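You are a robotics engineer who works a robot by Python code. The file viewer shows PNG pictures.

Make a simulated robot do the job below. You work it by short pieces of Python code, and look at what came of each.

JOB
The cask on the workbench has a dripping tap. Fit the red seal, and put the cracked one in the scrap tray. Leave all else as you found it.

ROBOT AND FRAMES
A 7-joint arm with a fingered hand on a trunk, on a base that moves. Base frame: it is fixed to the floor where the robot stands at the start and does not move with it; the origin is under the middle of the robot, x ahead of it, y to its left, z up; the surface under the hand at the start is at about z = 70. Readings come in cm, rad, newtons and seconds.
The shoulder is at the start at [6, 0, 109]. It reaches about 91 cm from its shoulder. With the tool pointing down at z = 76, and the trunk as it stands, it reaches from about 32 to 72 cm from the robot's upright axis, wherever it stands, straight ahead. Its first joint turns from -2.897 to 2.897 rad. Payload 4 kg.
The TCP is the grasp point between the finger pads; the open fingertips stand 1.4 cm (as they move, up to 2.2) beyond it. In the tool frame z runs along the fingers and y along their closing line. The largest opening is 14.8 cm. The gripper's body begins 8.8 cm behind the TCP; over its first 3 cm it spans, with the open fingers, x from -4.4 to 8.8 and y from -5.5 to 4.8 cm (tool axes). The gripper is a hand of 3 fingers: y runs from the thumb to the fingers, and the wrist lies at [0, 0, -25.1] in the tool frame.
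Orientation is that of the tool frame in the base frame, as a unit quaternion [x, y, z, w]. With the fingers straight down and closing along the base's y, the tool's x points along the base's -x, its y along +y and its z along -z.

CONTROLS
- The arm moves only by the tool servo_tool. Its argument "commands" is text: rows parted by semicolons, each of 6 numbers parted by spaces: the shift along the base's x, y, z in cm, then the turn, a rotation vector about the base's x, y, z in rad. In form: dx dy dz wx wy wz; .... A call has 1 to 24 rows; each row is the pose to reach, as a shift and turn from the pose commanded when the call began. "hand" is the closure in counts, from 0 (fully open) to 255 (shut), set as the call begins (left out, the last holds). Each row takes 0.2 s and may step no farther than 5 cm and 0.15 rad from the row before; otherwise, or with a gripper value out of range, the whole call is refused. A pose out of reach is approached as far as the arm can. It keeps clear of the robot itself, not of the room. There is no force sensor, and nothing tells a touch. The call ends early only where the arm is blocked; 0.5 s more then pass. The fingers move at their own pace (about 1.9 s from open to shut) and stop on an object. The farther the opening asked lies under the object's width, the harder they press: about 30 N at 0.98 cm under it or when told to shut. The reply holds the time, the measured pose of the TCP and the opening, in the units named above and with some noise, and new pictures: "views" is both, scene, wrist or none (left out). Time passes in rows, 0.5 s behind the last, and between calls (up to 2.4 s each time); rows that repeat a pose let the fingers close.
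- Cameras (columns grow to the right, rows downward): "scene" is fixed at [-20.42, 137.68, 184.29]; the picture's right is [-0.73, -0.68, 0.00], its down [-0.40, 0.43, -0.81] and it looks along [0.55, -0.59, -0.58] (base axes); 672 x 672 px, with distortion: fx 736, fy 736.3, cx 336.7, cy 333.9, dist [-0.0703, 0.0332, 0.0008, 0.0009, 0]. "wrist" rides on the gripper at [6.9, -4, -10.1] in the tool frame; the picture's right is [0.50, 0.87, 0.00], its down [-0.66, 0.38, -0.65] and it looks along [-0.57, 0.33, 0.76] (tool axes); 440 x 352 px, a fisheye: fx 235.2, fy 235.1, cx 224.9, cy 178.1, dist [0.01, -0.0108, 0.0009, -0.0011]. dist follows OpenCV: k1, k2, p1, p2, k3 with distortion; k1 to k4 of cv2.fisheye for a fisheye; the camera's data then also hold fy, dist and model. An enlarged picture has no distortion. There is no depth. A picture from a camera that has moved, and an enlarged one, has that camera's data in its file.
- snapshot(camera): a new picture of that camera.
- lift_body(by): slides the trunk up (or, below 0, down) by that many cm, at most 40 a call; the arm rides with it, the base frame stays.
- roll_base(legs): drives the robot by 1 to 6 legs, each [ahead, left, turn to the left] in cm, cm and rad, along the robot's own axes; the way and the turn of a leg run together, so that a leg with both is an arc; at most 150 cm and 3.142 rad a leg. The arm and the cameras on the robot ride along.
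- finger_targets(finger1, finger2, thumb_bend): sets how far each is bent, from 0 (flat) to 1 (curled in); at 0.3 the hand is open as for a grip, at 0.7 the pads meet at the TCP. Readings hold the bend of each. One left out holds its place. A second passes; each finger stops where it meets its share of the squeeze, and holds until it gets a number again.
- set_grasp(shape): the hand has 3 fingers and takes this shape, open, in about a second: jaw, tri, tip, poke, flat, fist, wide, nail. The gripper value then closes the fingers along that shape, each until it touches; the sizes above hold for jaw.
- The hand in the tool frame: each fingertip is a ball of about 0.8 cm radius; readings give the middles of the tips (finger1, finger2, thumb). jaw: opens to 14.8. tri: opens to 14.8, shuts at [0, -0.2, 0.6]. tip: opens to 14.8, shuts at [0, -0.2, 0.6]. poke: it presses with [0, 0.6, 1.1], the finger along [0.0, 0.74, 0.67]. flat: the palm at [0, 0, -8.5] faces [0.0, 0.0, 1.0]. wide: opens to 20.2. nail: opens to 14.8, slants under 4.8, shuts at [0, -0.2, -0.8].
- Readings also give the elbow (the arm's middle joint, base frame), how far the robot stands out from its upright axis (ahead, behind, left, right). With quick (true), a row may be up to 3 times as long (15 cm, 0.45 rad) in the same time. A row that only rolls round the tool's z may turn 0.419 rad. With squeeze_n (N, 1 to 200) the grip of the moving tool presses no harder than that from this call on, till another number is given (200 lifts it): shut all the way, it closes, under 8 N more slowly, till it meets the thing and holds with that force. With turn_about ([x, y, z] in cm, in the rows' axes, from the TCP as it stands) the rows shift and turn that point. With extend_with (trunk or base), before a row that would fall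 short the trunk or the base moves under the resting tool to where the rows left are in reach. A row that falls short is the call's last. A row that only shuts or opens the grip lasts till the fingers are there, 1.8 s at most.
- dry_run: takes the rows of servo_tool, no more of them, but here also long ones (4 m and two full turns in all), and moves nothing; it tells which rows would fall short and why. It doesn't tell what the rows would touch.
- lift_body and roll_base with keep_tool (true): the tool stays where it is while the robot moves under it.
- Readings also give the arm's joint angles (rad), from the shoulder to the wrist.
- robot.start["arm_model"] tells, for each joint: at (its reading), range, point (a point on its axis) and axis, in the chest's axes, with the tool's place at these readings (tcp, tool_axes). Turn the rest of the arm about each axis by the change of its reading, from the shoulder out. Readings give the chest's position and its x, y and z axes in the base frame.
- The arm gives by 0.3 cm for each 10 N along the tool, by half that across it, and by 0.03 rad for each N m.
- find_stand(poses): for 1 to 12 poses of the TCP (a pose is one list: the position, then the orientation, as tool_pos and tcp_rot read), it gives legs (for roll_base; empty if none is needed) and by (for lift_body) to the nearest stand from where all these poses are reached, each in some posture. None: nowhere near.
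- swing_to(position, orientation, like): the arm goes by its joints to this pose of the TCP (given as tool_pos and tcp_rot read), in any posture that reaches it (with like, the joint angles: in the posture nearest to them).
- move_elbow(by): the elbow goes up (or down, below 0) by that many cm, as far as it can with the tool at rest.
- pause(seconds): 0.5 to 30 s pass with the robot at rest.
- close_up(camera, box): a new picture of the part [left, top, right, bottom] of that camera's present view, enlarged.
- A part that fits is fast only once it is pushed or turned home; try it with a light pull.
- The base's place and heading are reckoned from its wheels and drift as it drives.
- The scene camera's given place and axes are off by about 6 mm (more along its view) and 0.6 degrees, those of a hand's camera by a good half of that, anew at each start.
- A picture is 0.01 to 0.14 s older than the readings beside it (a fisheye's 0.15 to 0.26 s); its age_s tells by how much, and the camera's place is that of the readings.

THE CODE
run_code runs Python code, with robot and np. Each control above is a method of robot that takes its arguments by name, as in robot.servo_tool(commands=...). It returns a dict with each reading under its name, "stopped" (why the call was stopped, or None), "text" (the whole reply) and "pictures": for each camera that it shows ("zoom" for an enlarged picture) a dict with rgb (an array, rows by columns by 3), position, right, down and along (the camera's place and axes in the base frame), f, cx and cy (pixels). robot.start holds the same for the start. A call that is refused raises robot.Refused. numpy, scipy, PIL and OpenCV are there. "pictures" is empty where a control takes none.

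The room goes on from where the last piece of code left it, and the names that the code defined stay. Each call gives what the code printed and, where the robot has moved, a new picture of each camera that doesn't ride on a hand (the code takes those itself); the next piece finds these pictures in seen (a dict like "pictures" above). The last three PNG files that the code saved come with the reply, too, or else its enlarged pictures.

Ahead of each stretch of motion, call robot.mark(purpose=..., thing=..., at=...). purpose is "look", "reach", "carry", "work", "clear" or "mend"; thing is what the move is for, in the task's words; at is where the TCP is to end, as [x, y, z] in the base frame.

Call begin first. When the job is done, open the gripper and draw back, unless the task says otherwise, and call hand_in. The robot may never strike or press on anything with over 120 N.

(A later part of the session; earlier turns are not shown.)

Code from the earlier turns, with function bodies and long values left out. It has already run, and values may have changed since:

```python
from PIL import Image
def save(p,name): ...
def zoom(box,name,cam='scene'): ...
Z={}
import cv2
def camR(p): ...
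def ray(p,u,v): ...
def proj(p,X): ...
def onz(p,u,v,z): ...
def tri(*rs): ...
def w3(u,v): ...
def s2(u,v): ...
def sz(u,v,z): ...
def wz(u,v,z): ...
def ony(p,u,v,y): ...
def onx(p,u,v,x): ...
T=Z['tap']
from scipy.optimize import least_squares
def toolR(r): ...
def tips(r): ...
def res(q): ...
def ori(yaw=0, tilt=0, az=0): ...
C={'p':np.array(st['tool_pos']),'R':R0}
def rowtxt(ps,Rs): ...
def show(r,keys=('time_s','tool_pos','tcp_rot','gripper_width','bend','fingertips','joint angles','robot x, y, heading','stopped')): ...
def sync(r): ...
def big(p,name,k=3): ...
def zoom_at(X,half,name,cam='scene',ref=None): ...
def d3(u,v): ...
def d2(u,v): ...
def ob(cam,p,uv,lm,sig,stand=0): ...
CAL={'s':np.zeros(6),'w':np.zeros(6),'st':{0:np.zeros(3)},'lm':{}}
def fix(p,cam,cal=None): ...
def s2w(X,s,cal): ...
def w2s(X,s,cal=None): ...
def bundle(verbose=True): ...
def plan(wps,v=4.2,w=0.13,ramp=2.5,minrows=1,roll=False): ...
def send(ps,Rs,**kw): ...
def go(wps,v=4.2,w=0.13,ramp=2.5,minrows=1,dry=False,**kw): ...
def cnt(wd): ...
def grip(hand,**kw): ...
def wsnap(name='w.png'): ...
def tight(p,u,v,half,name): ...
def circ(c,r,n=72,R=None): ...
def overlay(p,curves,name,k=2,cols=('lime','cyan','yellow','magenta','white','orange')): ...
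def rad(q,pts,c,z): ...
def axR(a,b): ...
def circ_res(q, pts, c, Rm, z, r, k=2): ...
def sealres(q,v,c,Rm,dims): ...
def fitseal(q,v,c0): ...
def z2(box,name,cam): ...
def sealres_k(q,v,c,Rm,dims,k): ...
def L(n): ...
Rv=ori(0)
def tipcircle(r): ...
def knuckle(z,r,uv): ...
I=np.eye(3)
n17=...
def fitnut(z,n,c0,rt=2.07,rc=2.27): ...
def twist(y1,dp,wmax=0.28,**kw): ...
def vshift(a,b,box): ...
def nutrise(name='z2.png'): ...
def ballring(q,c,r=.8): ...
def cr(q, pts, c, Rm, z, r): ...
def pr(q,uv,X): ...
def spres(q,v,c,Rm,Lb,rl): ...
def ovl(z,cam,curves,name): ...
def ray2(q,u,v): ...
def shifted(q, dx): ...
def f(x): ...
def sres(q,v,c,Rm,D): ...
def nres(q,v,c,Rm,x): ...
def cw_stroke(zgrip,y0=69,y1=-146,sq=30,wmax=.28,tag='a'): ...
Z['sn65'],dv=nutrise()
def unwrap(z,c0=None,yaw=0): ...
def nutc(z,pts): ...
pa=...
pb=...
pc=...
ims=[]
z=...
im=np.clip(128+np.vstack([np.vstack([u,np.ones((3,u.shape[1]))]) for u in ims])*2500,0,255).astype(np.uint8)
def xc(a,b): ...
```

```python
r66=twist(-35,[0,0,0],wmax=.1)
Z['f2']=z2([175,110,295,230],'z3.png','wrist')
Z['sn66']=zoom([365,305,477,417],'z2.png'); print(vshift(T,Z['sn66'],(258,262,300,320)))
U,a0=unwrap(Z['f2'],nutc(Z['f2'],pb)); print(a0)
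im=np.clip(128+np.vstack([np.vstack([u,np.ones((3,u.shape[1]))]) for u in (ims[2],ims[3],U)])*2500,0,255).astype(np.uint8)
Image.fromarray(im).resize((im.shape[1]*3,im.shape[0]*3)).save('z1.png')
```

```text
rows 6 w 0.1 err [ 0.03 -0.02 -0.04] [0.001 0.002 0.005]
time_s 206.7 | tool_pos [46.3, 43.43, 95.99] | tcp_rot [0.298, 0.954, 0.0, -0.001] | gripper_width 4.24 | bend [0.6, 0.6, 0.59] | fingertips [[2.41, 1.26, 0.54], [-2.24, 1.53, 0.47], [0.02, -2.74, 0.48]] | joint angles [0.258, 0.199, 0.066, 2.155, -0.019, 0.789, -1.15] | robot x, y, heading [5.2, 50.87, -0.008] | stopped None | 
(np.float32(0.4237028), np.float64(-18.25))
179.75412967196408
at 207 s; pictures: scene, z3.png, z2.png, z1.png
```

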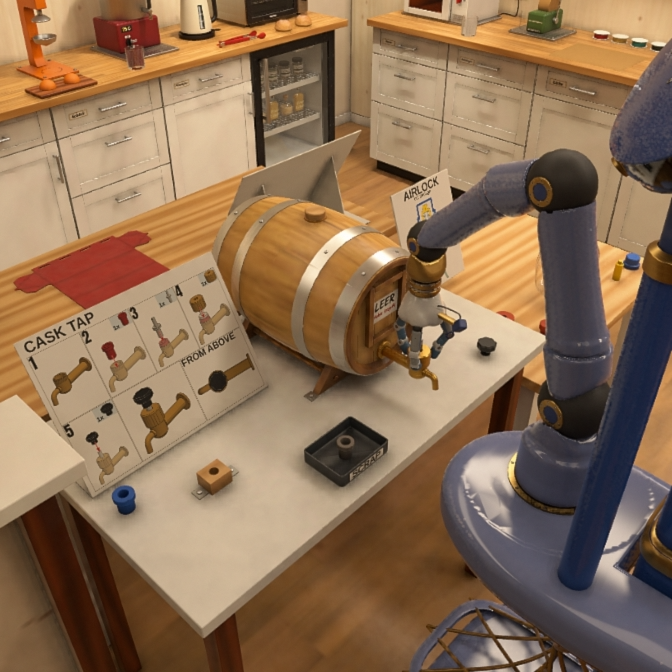

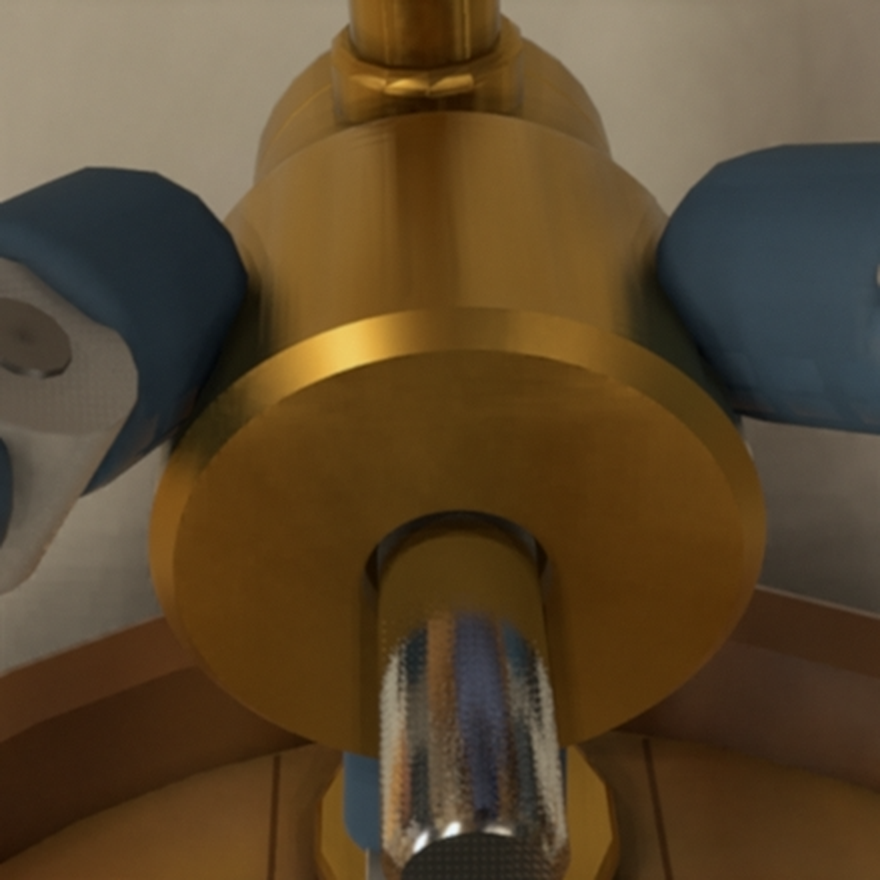

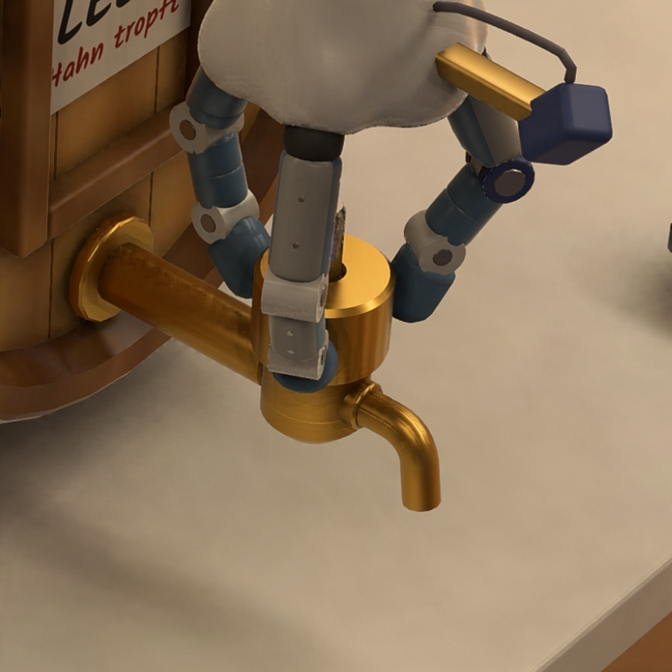

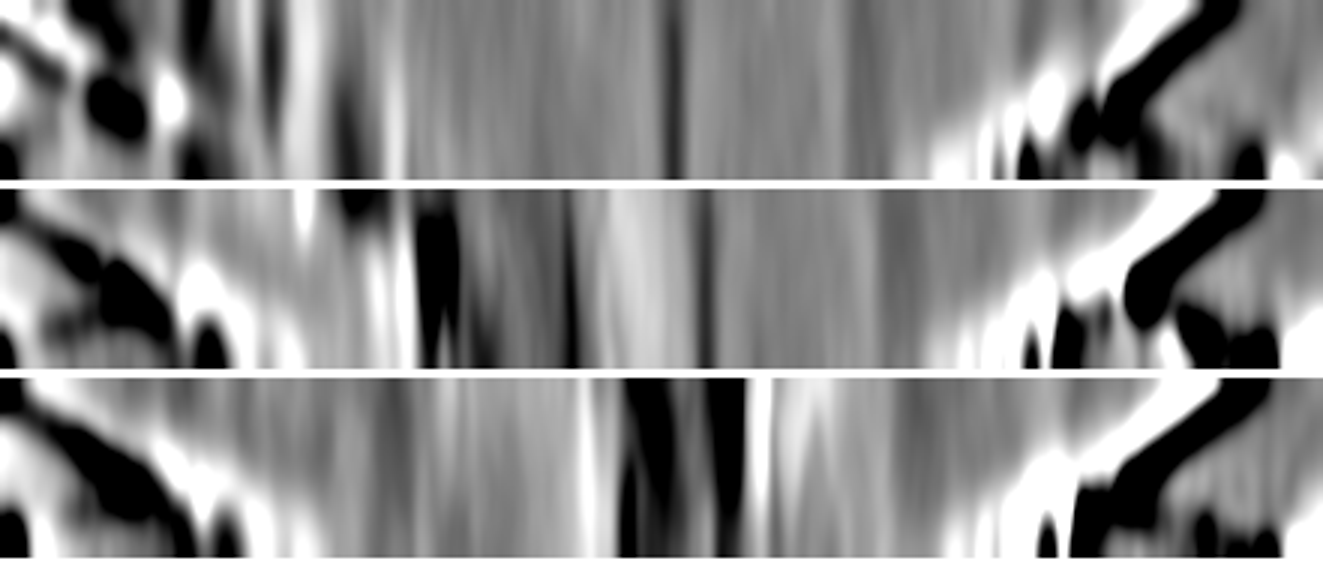

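```python
def edge(z,u0,u1,v0,v1,sign=1):
    g=z['rgb'][v0:v1,u0:u1].astype(float).mean(2); d=sign*np.gradient(cv2.GaussianBlur(g,(0,0),.8),axis=0); out=[]
    for c in d.T:
        i=int(np.clip(c.argmax(),1,len(c)-2)); a,b,e=c[i-1:i+2]; out.append(v0+i+.5*(a-e)/(a-2*b+e))
    return np.round(np.median(out),2),np.round(np.mean(out),2)
zs=[zoom([365,305,477,417],'z2.png') for _ in range(3)]
# far top edge of the nut against the bench, and the spout as a fixed reference
for n,z in [('orig',T),('orig17',Z['sn17']),('1st',Z['sn18']),('2nd',Z['sn21']),('start',Z['sn63']),('1107',Z['sn65'])]+[('now',z) for z in zs]:
    print(n,'far edge',edge(z,372,384,225,268,-1),'low edge',edge(z,380,386,345,372,1),'spout',edge(z,414,428,500,520,1))
Image.fromarray(np.hstack([cv2.resize(z['rgb'][220:400,300:420],None,fx=4,fy=4,interpolation=cv2.INTER_CUBIC) for z in (T,zs[0])])).save('z1.png')
```

```text
orig far edge (np.float64(247.84), np.float64(248.15)) low edge (np.float64(360.94), np.float64(360.9)) spout (np.float64(511.02), np.float64(510.97))
orig17 far edge (np.float64(249.11), np.float64(247.97)) low edge (np.float64(360.86), np.float64(360.91)) spout (np.float64(511.02), np.float64(510.96))
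1st far edge (np.float64(246.46), np.float64(246.29)) low edge (np.float64(359.08), np.float64(358.52)) spout (np.float64(511.02), np.float64(510.96))
2nd far edge (np.float64(241.56), np.float64(241.73)) low edge (np.float64(356.6), np.float64(356.3)) spout (np.float64(511.02), np.float64(510.95))
start far edge (np.float64(232.98), np.float64(233.24)) low edge (np.float64(348.49), np.float64(348.61)) spout (np.float64(511.02), np.float64(510.96))
1107 far edge (np.float64(247.97), np.float64(249.14)) low edge (np.float64(349.7), np.float64(349.83)) spout (np.float64(511.01), np.float64(510.95))
now far edge (np.float64(248.09), np.float64(248.27)) low edge (np.float64(361.29), np.float64(361.09)) spout (np.float64(511.0), np.float64(510.95))
now far edge (np.float64(247.57), np.float64(247.85)) low edge (np.float64(361.29), np.float64(361.05)) spout (np.float64(511.01), np.float64(510.95))
now far edge (np.float64(247.53), np.float64(248.08)) low edge (np.float64(361.28), np.float64(361.07)) spout (np.float64(511.0), np.float64(510.94))
at 207 s; pictures: z2.png, z1.png
```

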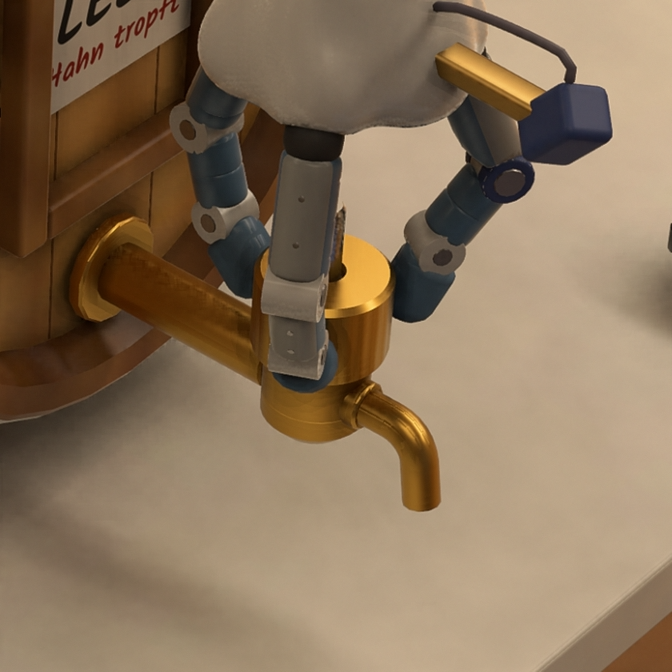

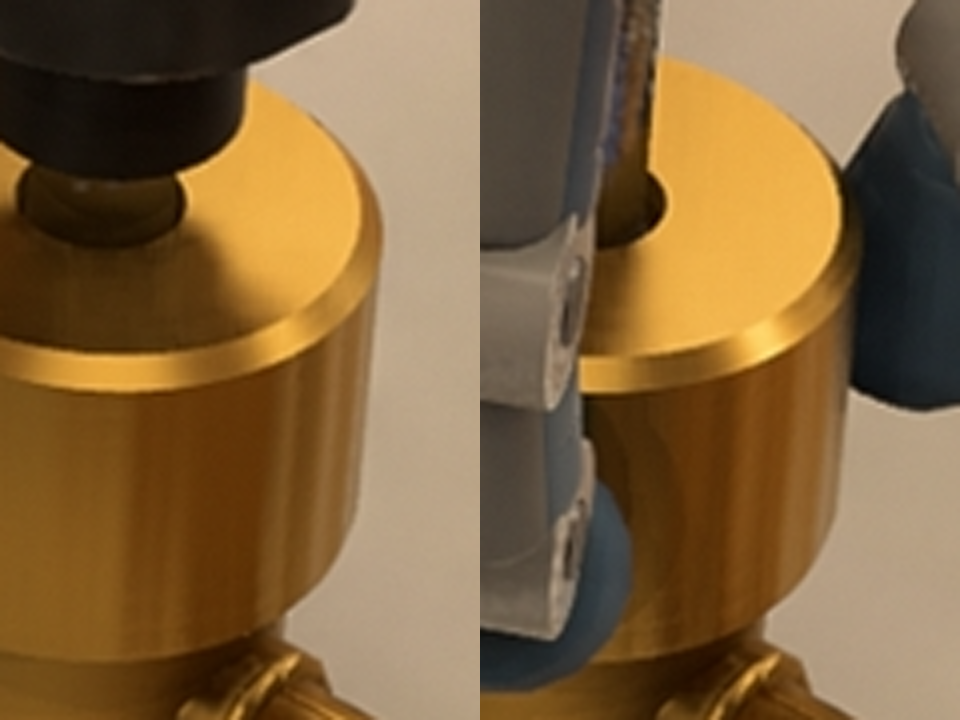

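```python
r67=twist(-75,[0,0,-.02],wmax=.1)
Z['f3']=z2([175,110,295,230],'z3.png','wrist')
z=zoom([365,305,477,417],'z2.png'); print(edge(z,380,386,345,372,1),vshift(T,z,(335,290,375,330)))
U3,a0=unwrap(Z['f3'],nutc(Z['f3'],pb)); print(a0)
im=np.clip(128+np.vstack([np.vstack([u,np.ones((3,u.shape[1]))]) for u in (ims[2],ims[3],U,U3)])*2500,0,255).astype(np.uint8)
Image.fromarray(im).resize((im.shape[1]*3,im.shape[0]*3)).save('z1.png')
```

```text
rows 8 w 0.1 err [ 0.01 -0.05 -0.03] [-0.003  0.002  0.026]
time_s 208.6 | tool_pos [46.28, 43.4, 95.98] | tcp_rot [0.598, 0.801, -0.002, 0.0] | gripper_width 4.21 | bend [0.6, 0.6, 0.59] | fingertips [[2.53, 1.1, 0.51], [-2.1, 1.58, 0.49], [0.02, -2.74, 0.48]] | joint angles [0.176, 0.199, -0.023, 2.157, 0.003, 0.787, -0.494] | robot x, y, heading [5.2, 50.87, -0.008] | stopped None | 
(np.float64(348.61), np.float64(353.2)) (np.float32(0.5955079), np.float64(-8.75))
140.84034798193898
at 209 s; pictures: scene, z3.png, z2.png, z1.png
```

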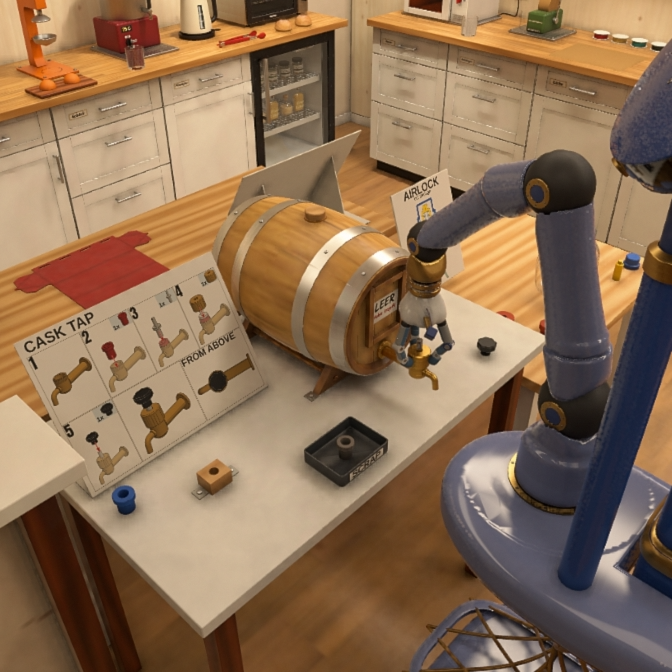

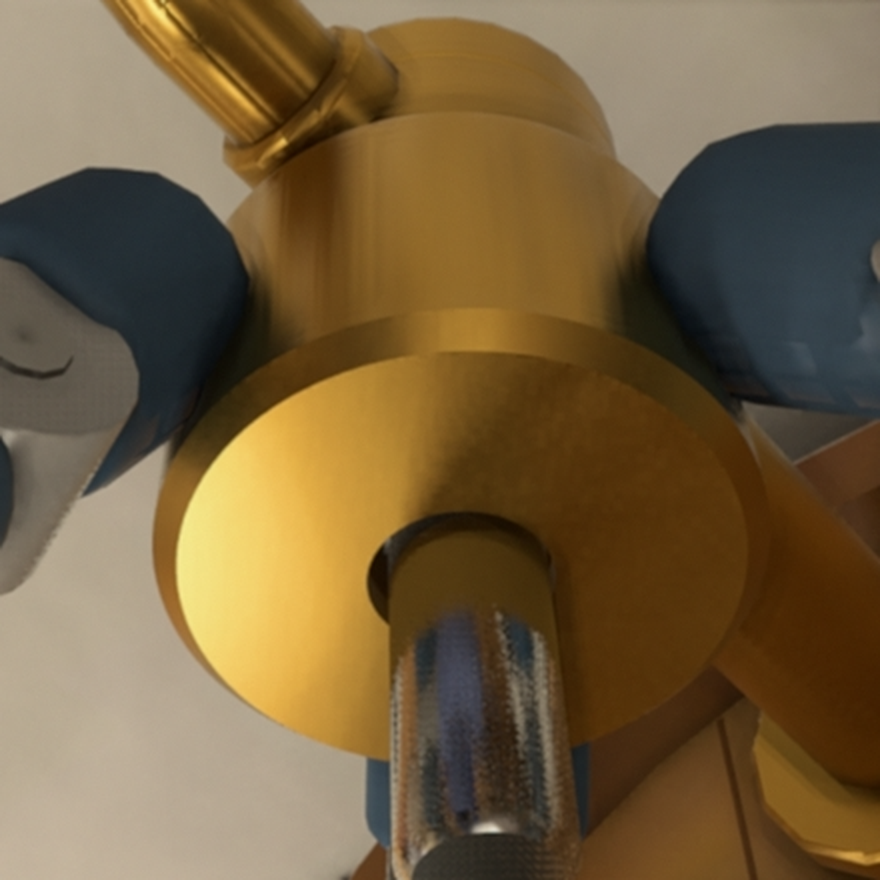

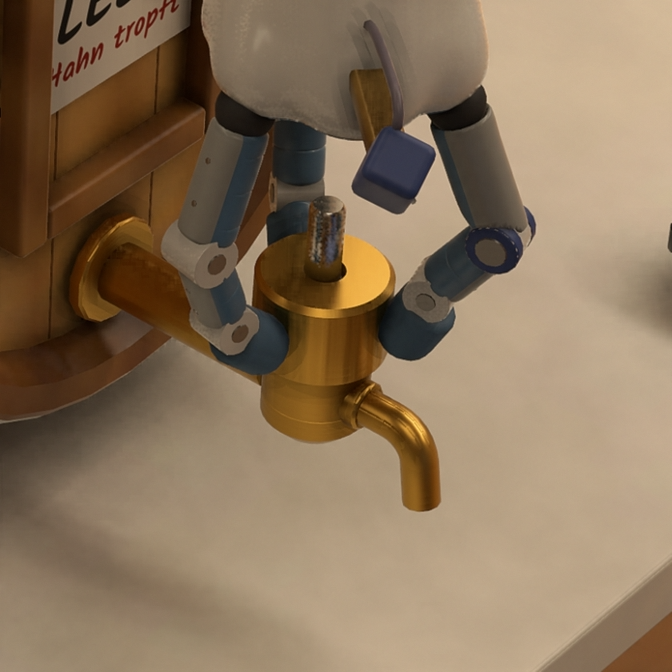

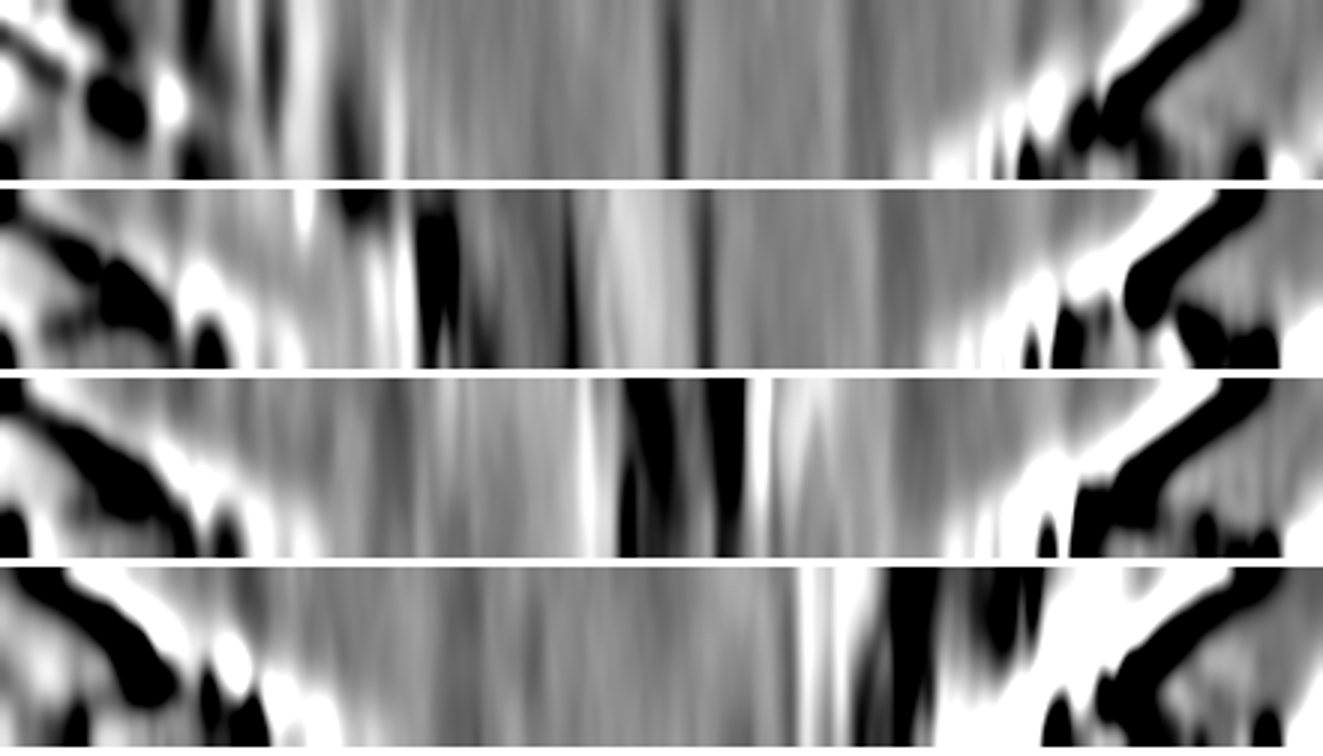

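```python
robot.mark(purpose='clear',thing='tap nut',at=[46.2,43,102])
r68=grip(cnt(6.4))
robot.mark(purpose='reach',thing='tap knob',at=[43.97,21.45,87.65])
p0=C['p'].copy()
r69=go([(p0+[0,0,3],ori(-66)),(p0+[-.2,-1.2,6],ori(-54)),([44.8,31,100],ori(-25)),([44,22.5,93.5],ori(-4)),([44,21.5,90.5],Rv),([44,21.5,87.65],Rv)],v=3.8,w=.14,ramp=3)
Z['wk69']=z2([180,110,300,230],'z1.png','wrist')
Z['sk69']=zoom_at(s2w([44,21.5,87],2,CAL),36,'z2.png')
Z['tap69']=zoom([375,295,465,385],'z3.png')
```

```text
rows 1 err [0.04 0.09 0.01] [-0.     0.003 -0.001]
time_s 210.8 | tool_pos [46.31, 43.54, 96.02] | tcp_rot [0.609, 0.793, -0.001, -0.001] | gripper_width 6.24 | bend [0.53, 0.53, 0.53] | fingertips [[3.5, 2.0, 0.56], [-3.45, 2.03, 0.61], [-0.03, -3.94, 0.53]] | joint angles [0.173, 0.199, -0.026, 2.157, 0.005, 0.789, -0.468] | robot x, y, heading [5.2, 50.87, -0.008] | stopped None | 
rows 13 err [-0.17  0.12 -0.14] [-0.004  0.002  0.   ]
time_s 213.9 | tool_pos [43.83, 21.62, 87.51] | tcp_rot [0.0, 1.0, -0.002, -0.001] | gripper_width 6.23 | bend [0.53, 0.53, 0.53] | fingertips [[3.5, 2.0, 0.56], [-3.45, 2.03, 0.61], [-0.03, -3.94, 0.53]] | joint angles [0.663, 0.557, -0.077, 1.918, 0.059, 0.667, -2.349] | robot x, y, heading [5.2, 50.88, -0.008] | stopped None |
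at 214 s; pictures: scene, z1.png, z2.png, z3.png
```

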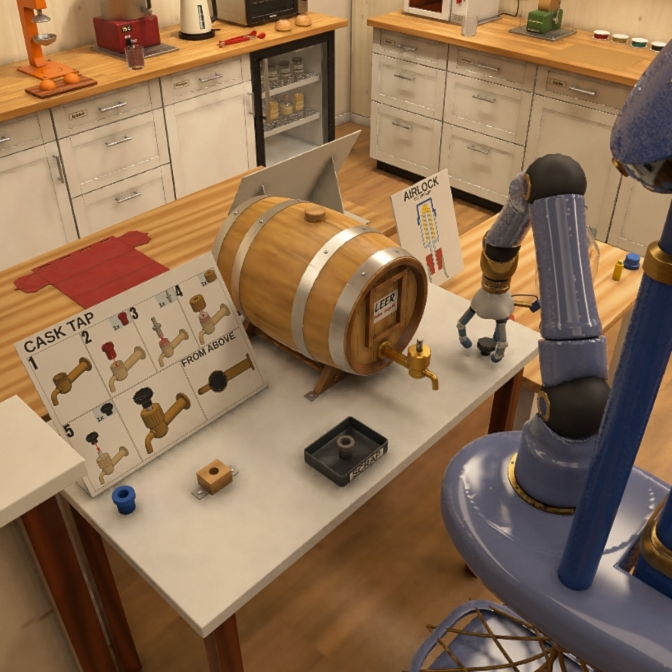

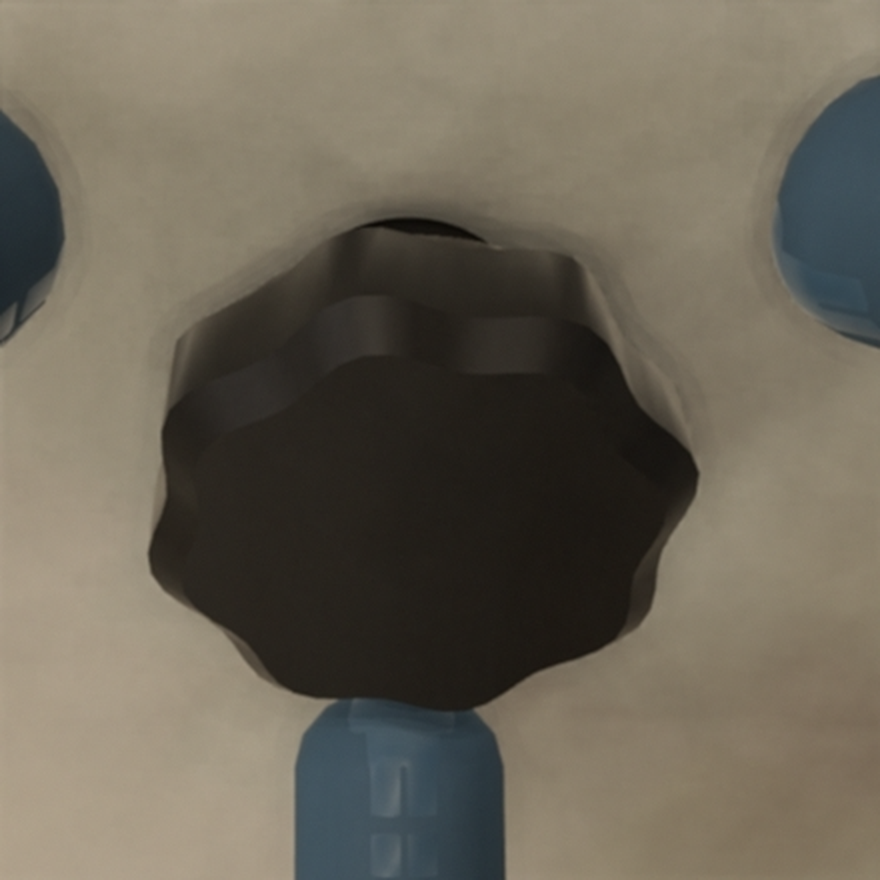

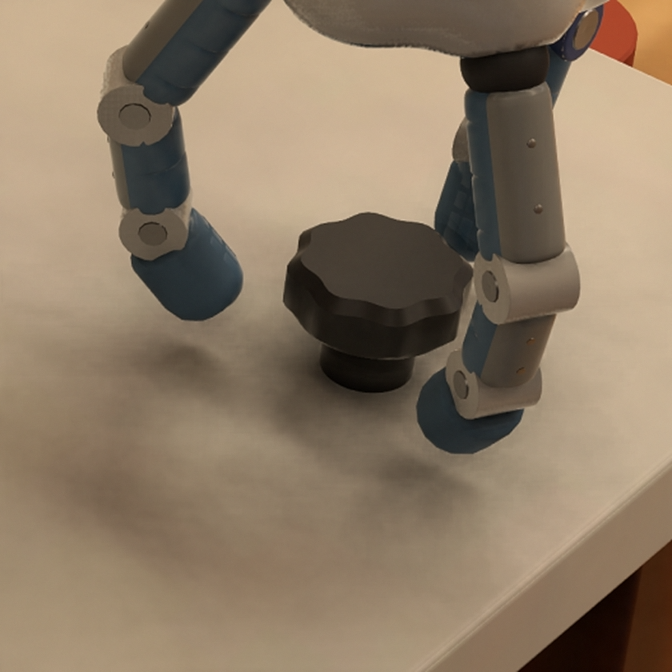

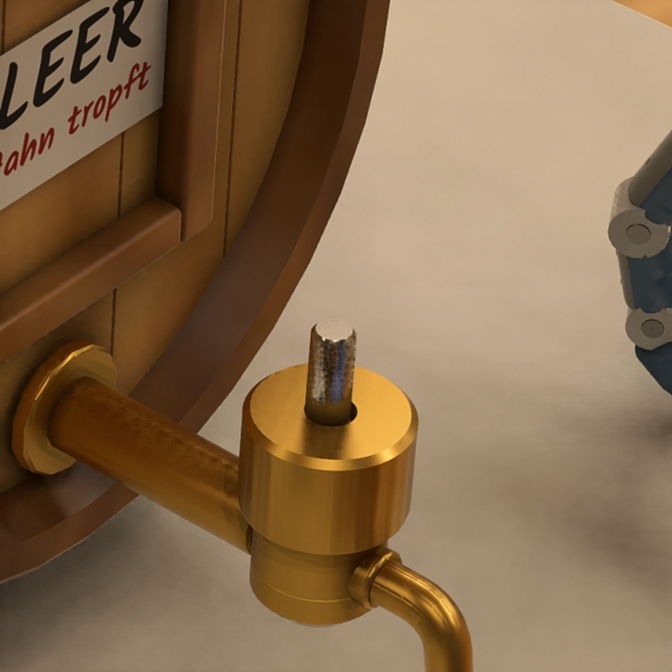

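```python
send([C['p']+[.14,-.1,.38]],[Rv])
r70=grip(255,squeeze_n=30); print(tipcircle(r70))
Z['wk70']=z2([180,110,300,230],'z3.png','wrist')
robot.mark(purpose='carry',thing='tap knob',at=[46.3,43.4,100.8])
p0=C['p'].copy()
r71=go([(p0+[0,.2,3.2],Rv),([44.6,29,100],Rv),([45.9,40,104.4],Rv),([46.3,43.1,104.3],Rv),([46.35,43.4,103.4],Rv)],v=3.8,ramp=3)
Z['wk71']=z2([180,100,300,220],'z1.png','wrist')
Z['sk71']=zoom([392,308,452,368],'z2.png')
```

```text
rows 1 err [-0.11  0.03 -0.13] [-0.004  0.    -0.002]
time_s 214.5 | tool_pos [44.03, 21.43, 87.9] | tcp_rot [0.001, 1.0, -0.002, 0.0] | gripper_width 6.23 | bend [0.53, 0.53, 0.53] | fingertips [[3.5, 2.0, 0.56], [-3.45, 2.03, 0.61], [-0.03, -3.94, 0.53]] | joint angles [0.661, 0.553, -0.077, 1.911, 0.059, 0.679, -2.347] | robot x, y, heading [5.2, 50.88, -0.008] | stopped None | 
rows 1 err [-0.1   0.02 -0.16] [-0.004  0.002 -0.002]
time_s 215.8 | tool_pos [44.04, 21.42, 87.87] | tcp_rot [0.001, 1.0, -0.002, -0.001] | gripper_width 3.78 | bend [0.59, 0.6, 0.6] | fingertips [[2.35, 1.33, 0.66], [-2.34, 1.28, 0.48], [0.02, -2.6, 0.66]] | joint angles [0.661, 0.553, -0.077, 1.911, 0.059, 0.679, -2.347] | robot x, y, heading [5.2, 50.88, -0.008] | stopped None | 
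[44.021 21.474  2.657 87.27 ]
rows 11 err [-0.14  0.06 -0.07] [-0.006  0.002 -0.002]
time_s 218.4 | tool_pos [46.21, 43.46, 103.33] | tcp_rot [0.001, 1.0, -0.003, -0.001] | gripper_width 3.8 | bend [0.59, 0.6, 0.6] | fingertips [[2.35, 1.33, 0.66], [-2.22, 1.42, 0.46], [0.02, -2.46, 0.44]] | joint angles [0.297, 0.077, 0.101, 2.049, -0.014, 1.018, -1.761] | robot x, y, heading [5.2, 50.87, -0.008] | stopped None |
at 218 s; pictures: scene, z3.png, z1.png, z2.png
```

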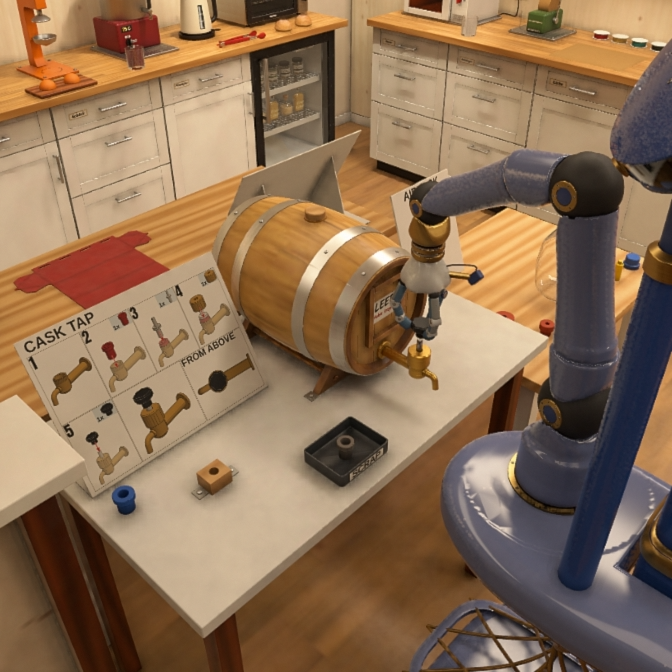

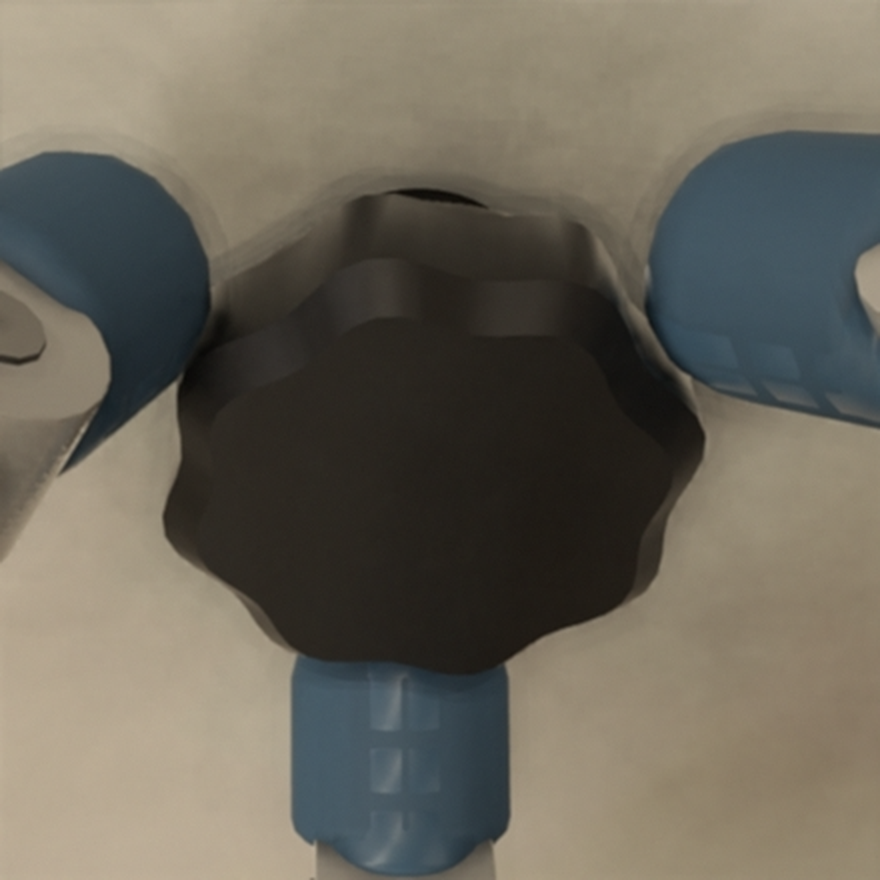

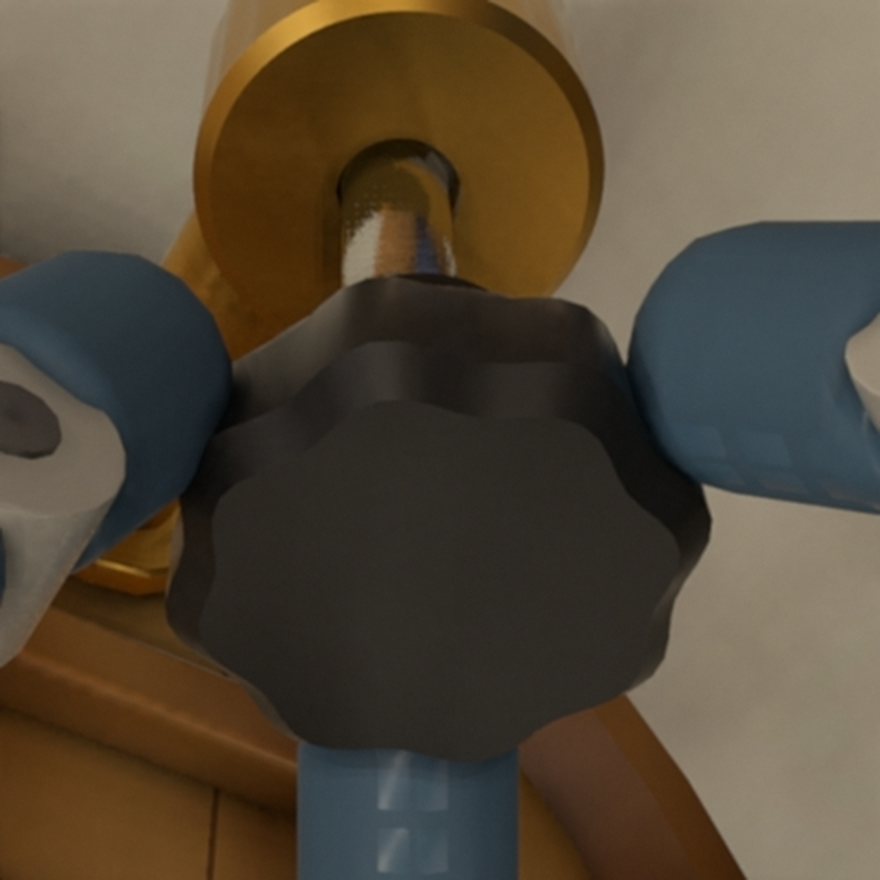

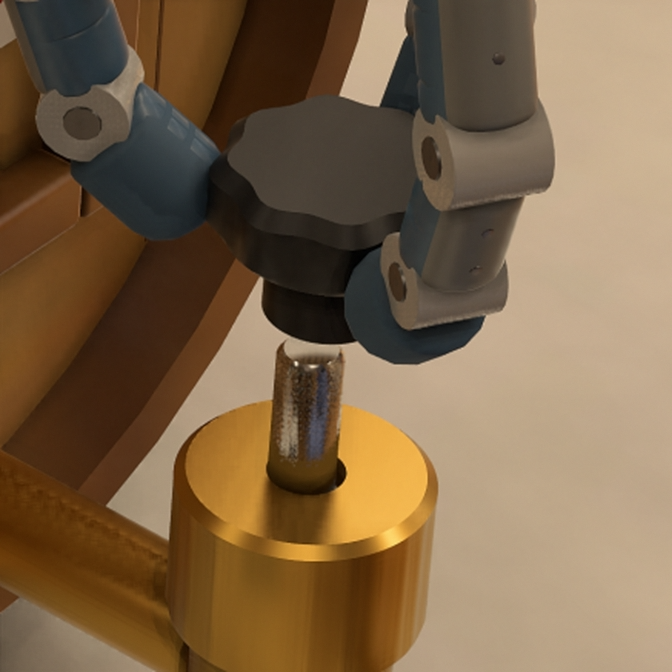

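```python
qw=fix(Z['wk71'],'w');qs=fix(Z['sk71'],'s')
lw=[(400,402),(588,425),(678,548),(648,670),(480,762),(315,745),(202,632),(220,500)]
ls=[(228,157),(255,115),(325,96),(345,225),(268,203)]
def f(x):
    c=x[:3];Rm=axR(*x[3:5])
    return np.r_[cr(qw,lw,c,Rm,0,x[5]),cr(qs,ls,c,Rm,0,x[5]),cr(qs,[(262,303),(280,332),(320,344),(345,342)],c,Rm,-x[6],x[7]),cr(qw,[(415,273),(450,277),(480,290)],c,Rm,-x[6],x[7]),(x[6]-3.)*30,(x[7]-1.08)*60]
s=least_squares(f,[46.2,43.5,103.3,0,0,1.9,3,1.1]); print('knob',s.x,np.abs(s.fun).max()); KN=s.x; hub=KN[:3]-KN[6]*axR(*KN[3:5])[:,2]; print('hub',hub)
nw_=dict(top=[(212,175),(240,90),(310,30),(400,12),(490,32),(560,90),(589,170),(570,245),(230,250)],ch=[(193,172),(220,80),(300,10),(500,15),(575,80),(605,165)])
ns_=dict(top=[(185,462),(210,510),(300,544),(390,528),(428,480),(400,432),(350,407),(225,416)],ch=[(174,475),(205,525),(300,560),(395,541),(437,485)])
s=least_squares(lambda x:np.concatenate([np.r_[cr(q,v['top'],x[:3],I,0,x[3]),cr(q,v['ch'],x[:3],I,x[3]-x[4],x[4])] for q,v in((qw,nw_),(qs,ns_))]),[46.2,43.6,96.7,2.07,2.27]); print('nut',s.x,np.abs(s.fun).max()); NT=s.x
# spindle: top from the scene view, side edges from the wrist view
def f(x):
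    c=np.array([x[0],x[1],NT[2]+2.63])
    o=qw['position']; e=np.cross(c-o,[0,0,1]); e/=np.linalg.norm(e); m=c-[0,0,1.2]
    return np.r_[pr(qs,np.array([310.5,349]),c),pr(qw,np.array([399,265]),m)[:1]]
s=least_squares(f,[46.2,43.6]); print('spindle top',s.x,s.fun, 'shift',s.x-hub[:2],'gap',hub[2]-NT[2]-2.63); SPT=s.x
```

```text
knob [ 46.153  43.775 103.575   0.016  -0.002   1.872   3.185   0.994] 9.39096411885787
hub [ 46.159  43.825 100.39 ]
nut [46.237 43.693 96.774  2.053  2.24 ] 7.922264686213456
spindle top [46.275 43.69 ] [ 0.191 -1.662  1.189] shift [ 0.116 -0.135] gap 0.9865524446224709
at 218 s; pictures: none, as the robot has not moved
```

```python
p0=C['p'].copy()
r72=send([p0+[.14,-.05,-.3],p0+[.21,-.08,-.65]],[Rv]*2)
Z['wk72']=z2([180,100,300,220],'z1.png','wrist')
Z['sk72']=zoom([392,308,452,368],'z2.png')
Image.fromarray(Z['sk72']['rgb'][200:560,170:450]).resize((840,1080),Image.LANCZOS).save('z2.png')
```

```text
rows 2 err [-0.11  0.05 -0.02] [-0.004  0.002 -0.002]
time_s 219.1 | tool_pos [46.45, 43.37, 102.73] | tcp_rot [0.001, 1.0, -0.002, -0.001] | gripper_width 3.8 | bend [0.59, 0.6, 0.6] | fingertips [[2.35, 1.33, 0.66], [-2.22, 1.42, 0.46], [0.02, -2.46, 0.44]] | joint angles [0.295, 0.093, 0.101, 2.049, -0.016, 1.002, -1.758] | robot x, y, heading [5.2, 50.88, -0.008] | stopped None |
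at 219 s; pictures: scene, z1.png, z2.png
```

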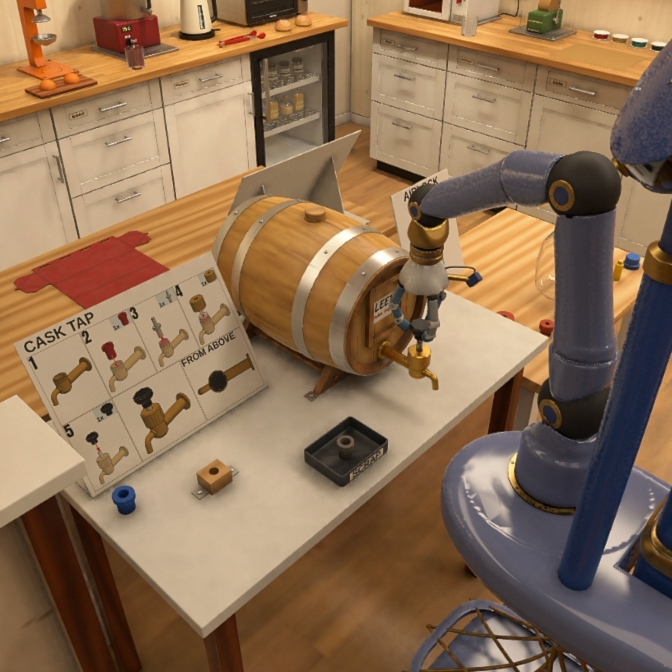

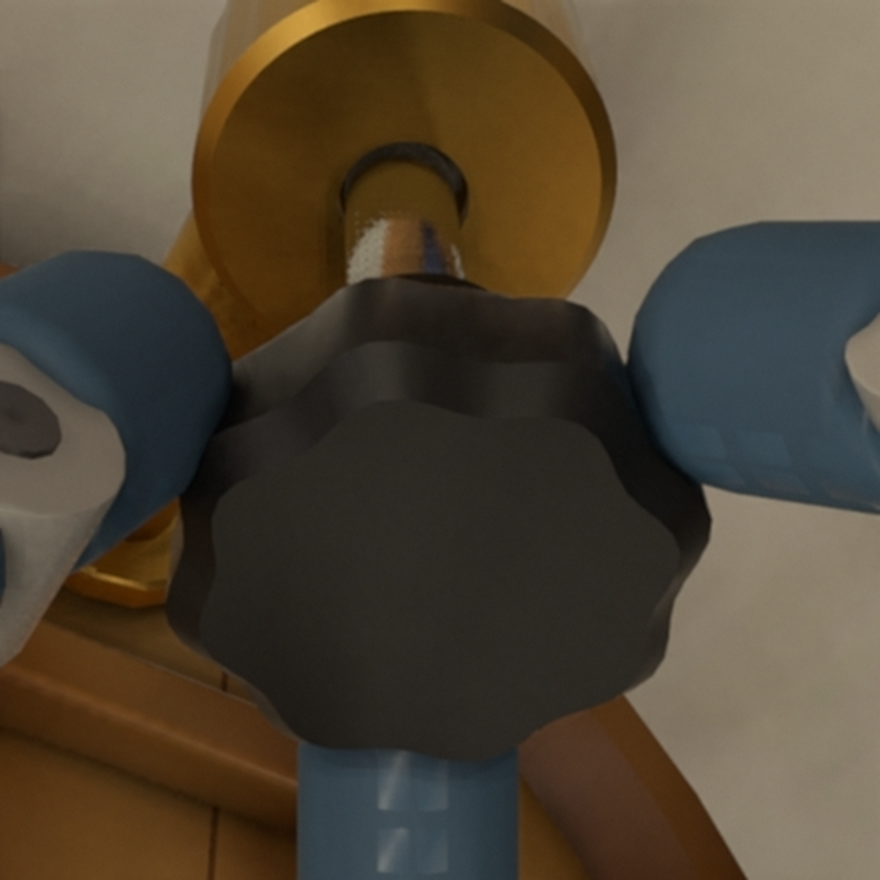

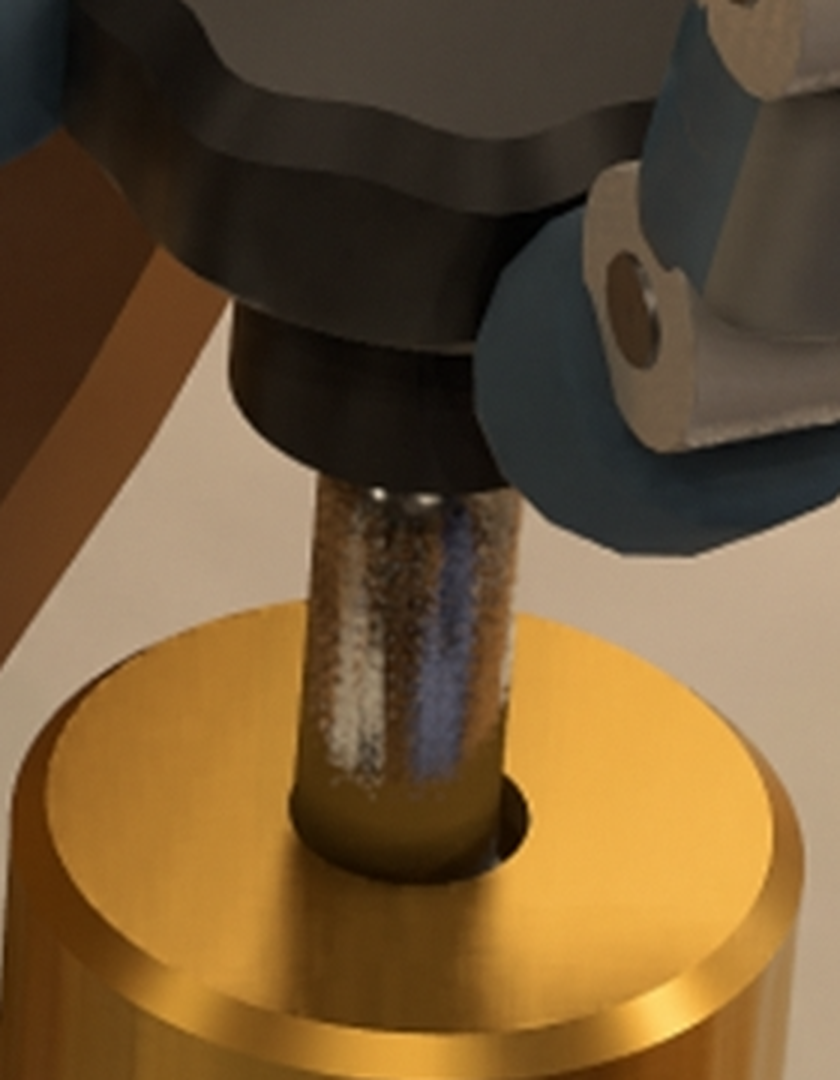

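```python
qw=fix(Z['wk72'],'w'); ztop=KN[2]-.6
a=onz(qw,*d2(443,595),ztop); b=onz(qw,*d2(405.5,265),NT[2]+1.2); c=onz(qw,*d2(404.5,198),NT[2])
e=np.array([-.5,.866,0]); print(a,b,c,'knob-spindle lateral',(a-b)@e,(a-c)@e)
q0=fix(Z['wk10'],'w'); a0_=onz(q0,*d2(421,509),100.78); c0_=onz(q0,*d2(401,222),96.75); print('seated reference',(a0_-c0_)@e)
```

```text
[ 46.561  43.778 102.975] [46.573 43.637 97.974] [46.456 43.6   96.774] knob-spindle lateral 0.1281563368208375 0.1017663057413236
seated reference 0.01628988132538477
at 219 s; pictures: none, as the robot has not moved
```

```python
robot.mark(purpose='work',thing='tap knob',at=[46.4,43.3,100.5])
p0=C['p'].copy()
r73=send([p0+[-.02,-.14,-d] for d in (.1,.4,.75,1.1)],[Rv]*4)
Z['wk73']=z2([180,100,300,220],'z1.png','wrist')
Z['sk73']=zoom([375,305,465,395],'z2.png')
```

```text
rows 4 err [-0.12  0.08  0.06] [-0.002  0.002 -0.002]
time_s 220.4 | tool_pos [46.42, 43.26, 101.71] | tcp_rot [0.001, 1.0, -0.001, -0.001] | gripper_width 3.8 | bend [0.59, 0.61, 0.6] | fingertips [[2.35, 1.33, 0.66], [-2.22, 1.42, 0.46], [0.02, -2.46, 0.44]] | joint angles [0.297, 0.11, 0.099, 2.066, -0.016, 0.967, -1.763] | robot x, y, heading [5.2, 50.88, -0.008] | stopped None |
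at 220 s; pictures: scene, z1.png, z2.png
```

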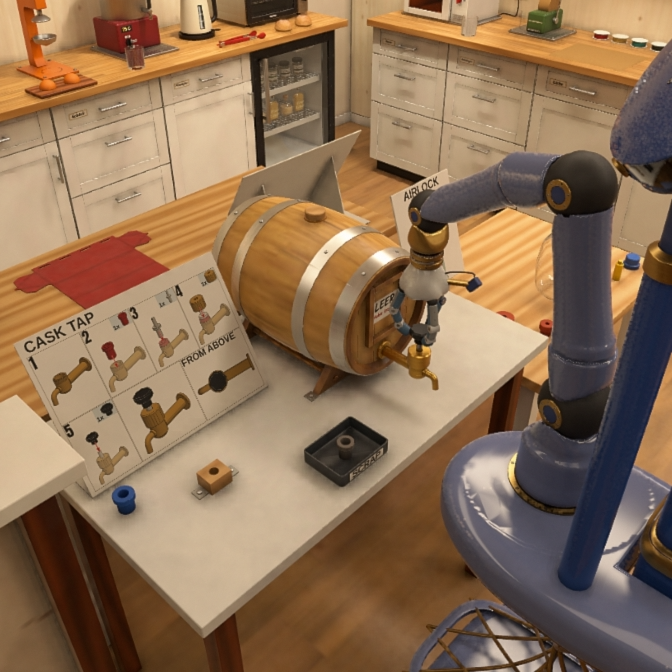

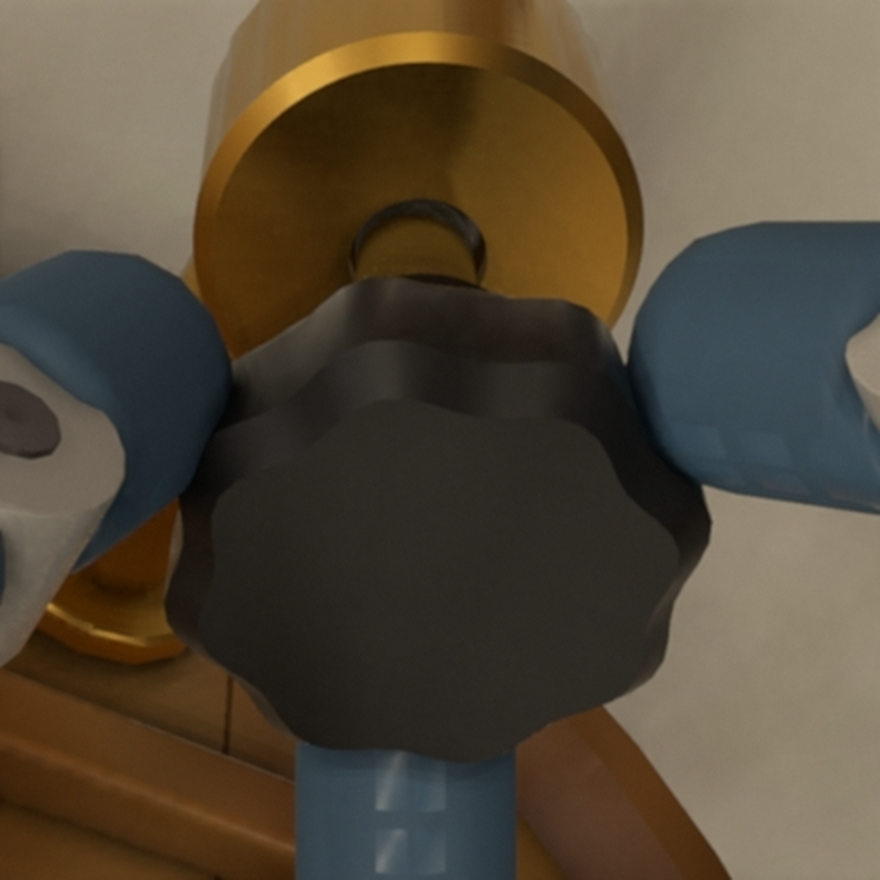

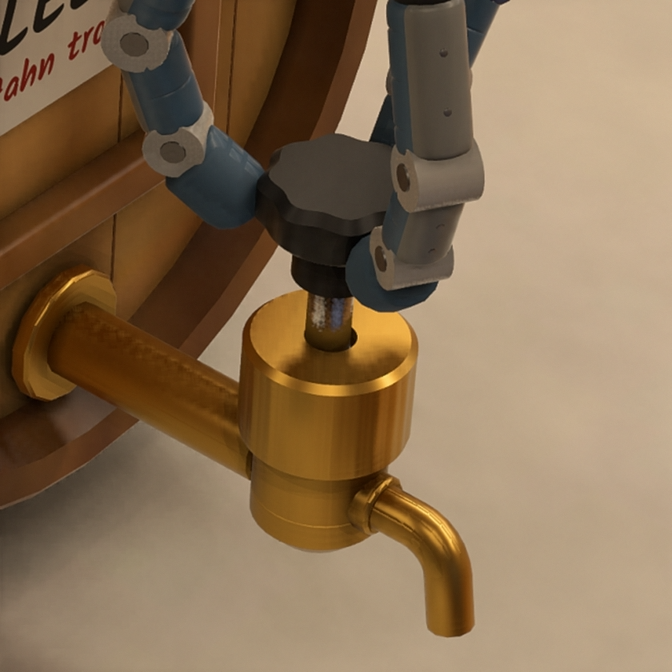

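```python
p0=C['p'].copy()
r74=send([p0+[0,0,-d] for d in (.45,.85,1.2,1.5,1.7)],[Rv]*5)
Z['wk74']=z2([180,110,300,230],'z1.png','wrist')
Z['sk74']=zoom([375,305,465,395],'z2.png')
print(edge(Z['sk11'],325,350,155,180,-1),edge(Z['sk74'],325,350,150,180,-1))
```

```text
rows 5 err [-0.08  0.16  0.59] [-0.006  0.    -0.002]
time_s 221.6 | tool_pos [46.46, 43.34, 100.54] | tcp_rot [0.001, 1.0, -0.003, 0.0] | gripper_width 3.9 | bend [0.6, 0.61, 0.6] | fingertips [[2.33, 1.41, 0.44], [-2.22, 1.42, 0.46], [0.02, -2.46, 0.44]] | joint angles [0.293, 0.129, 0.099, 2.082, -0.021, 0.93, -1.756] | robot x, y, heading [5.19, 50.88, -0.008] | stopped None | 
(np.float64(165.91), np.float64(166.36)) (np.float64(164.67), np.float64(165.34))
at 222 s; pictures: scene, z1.png, z2.png
```

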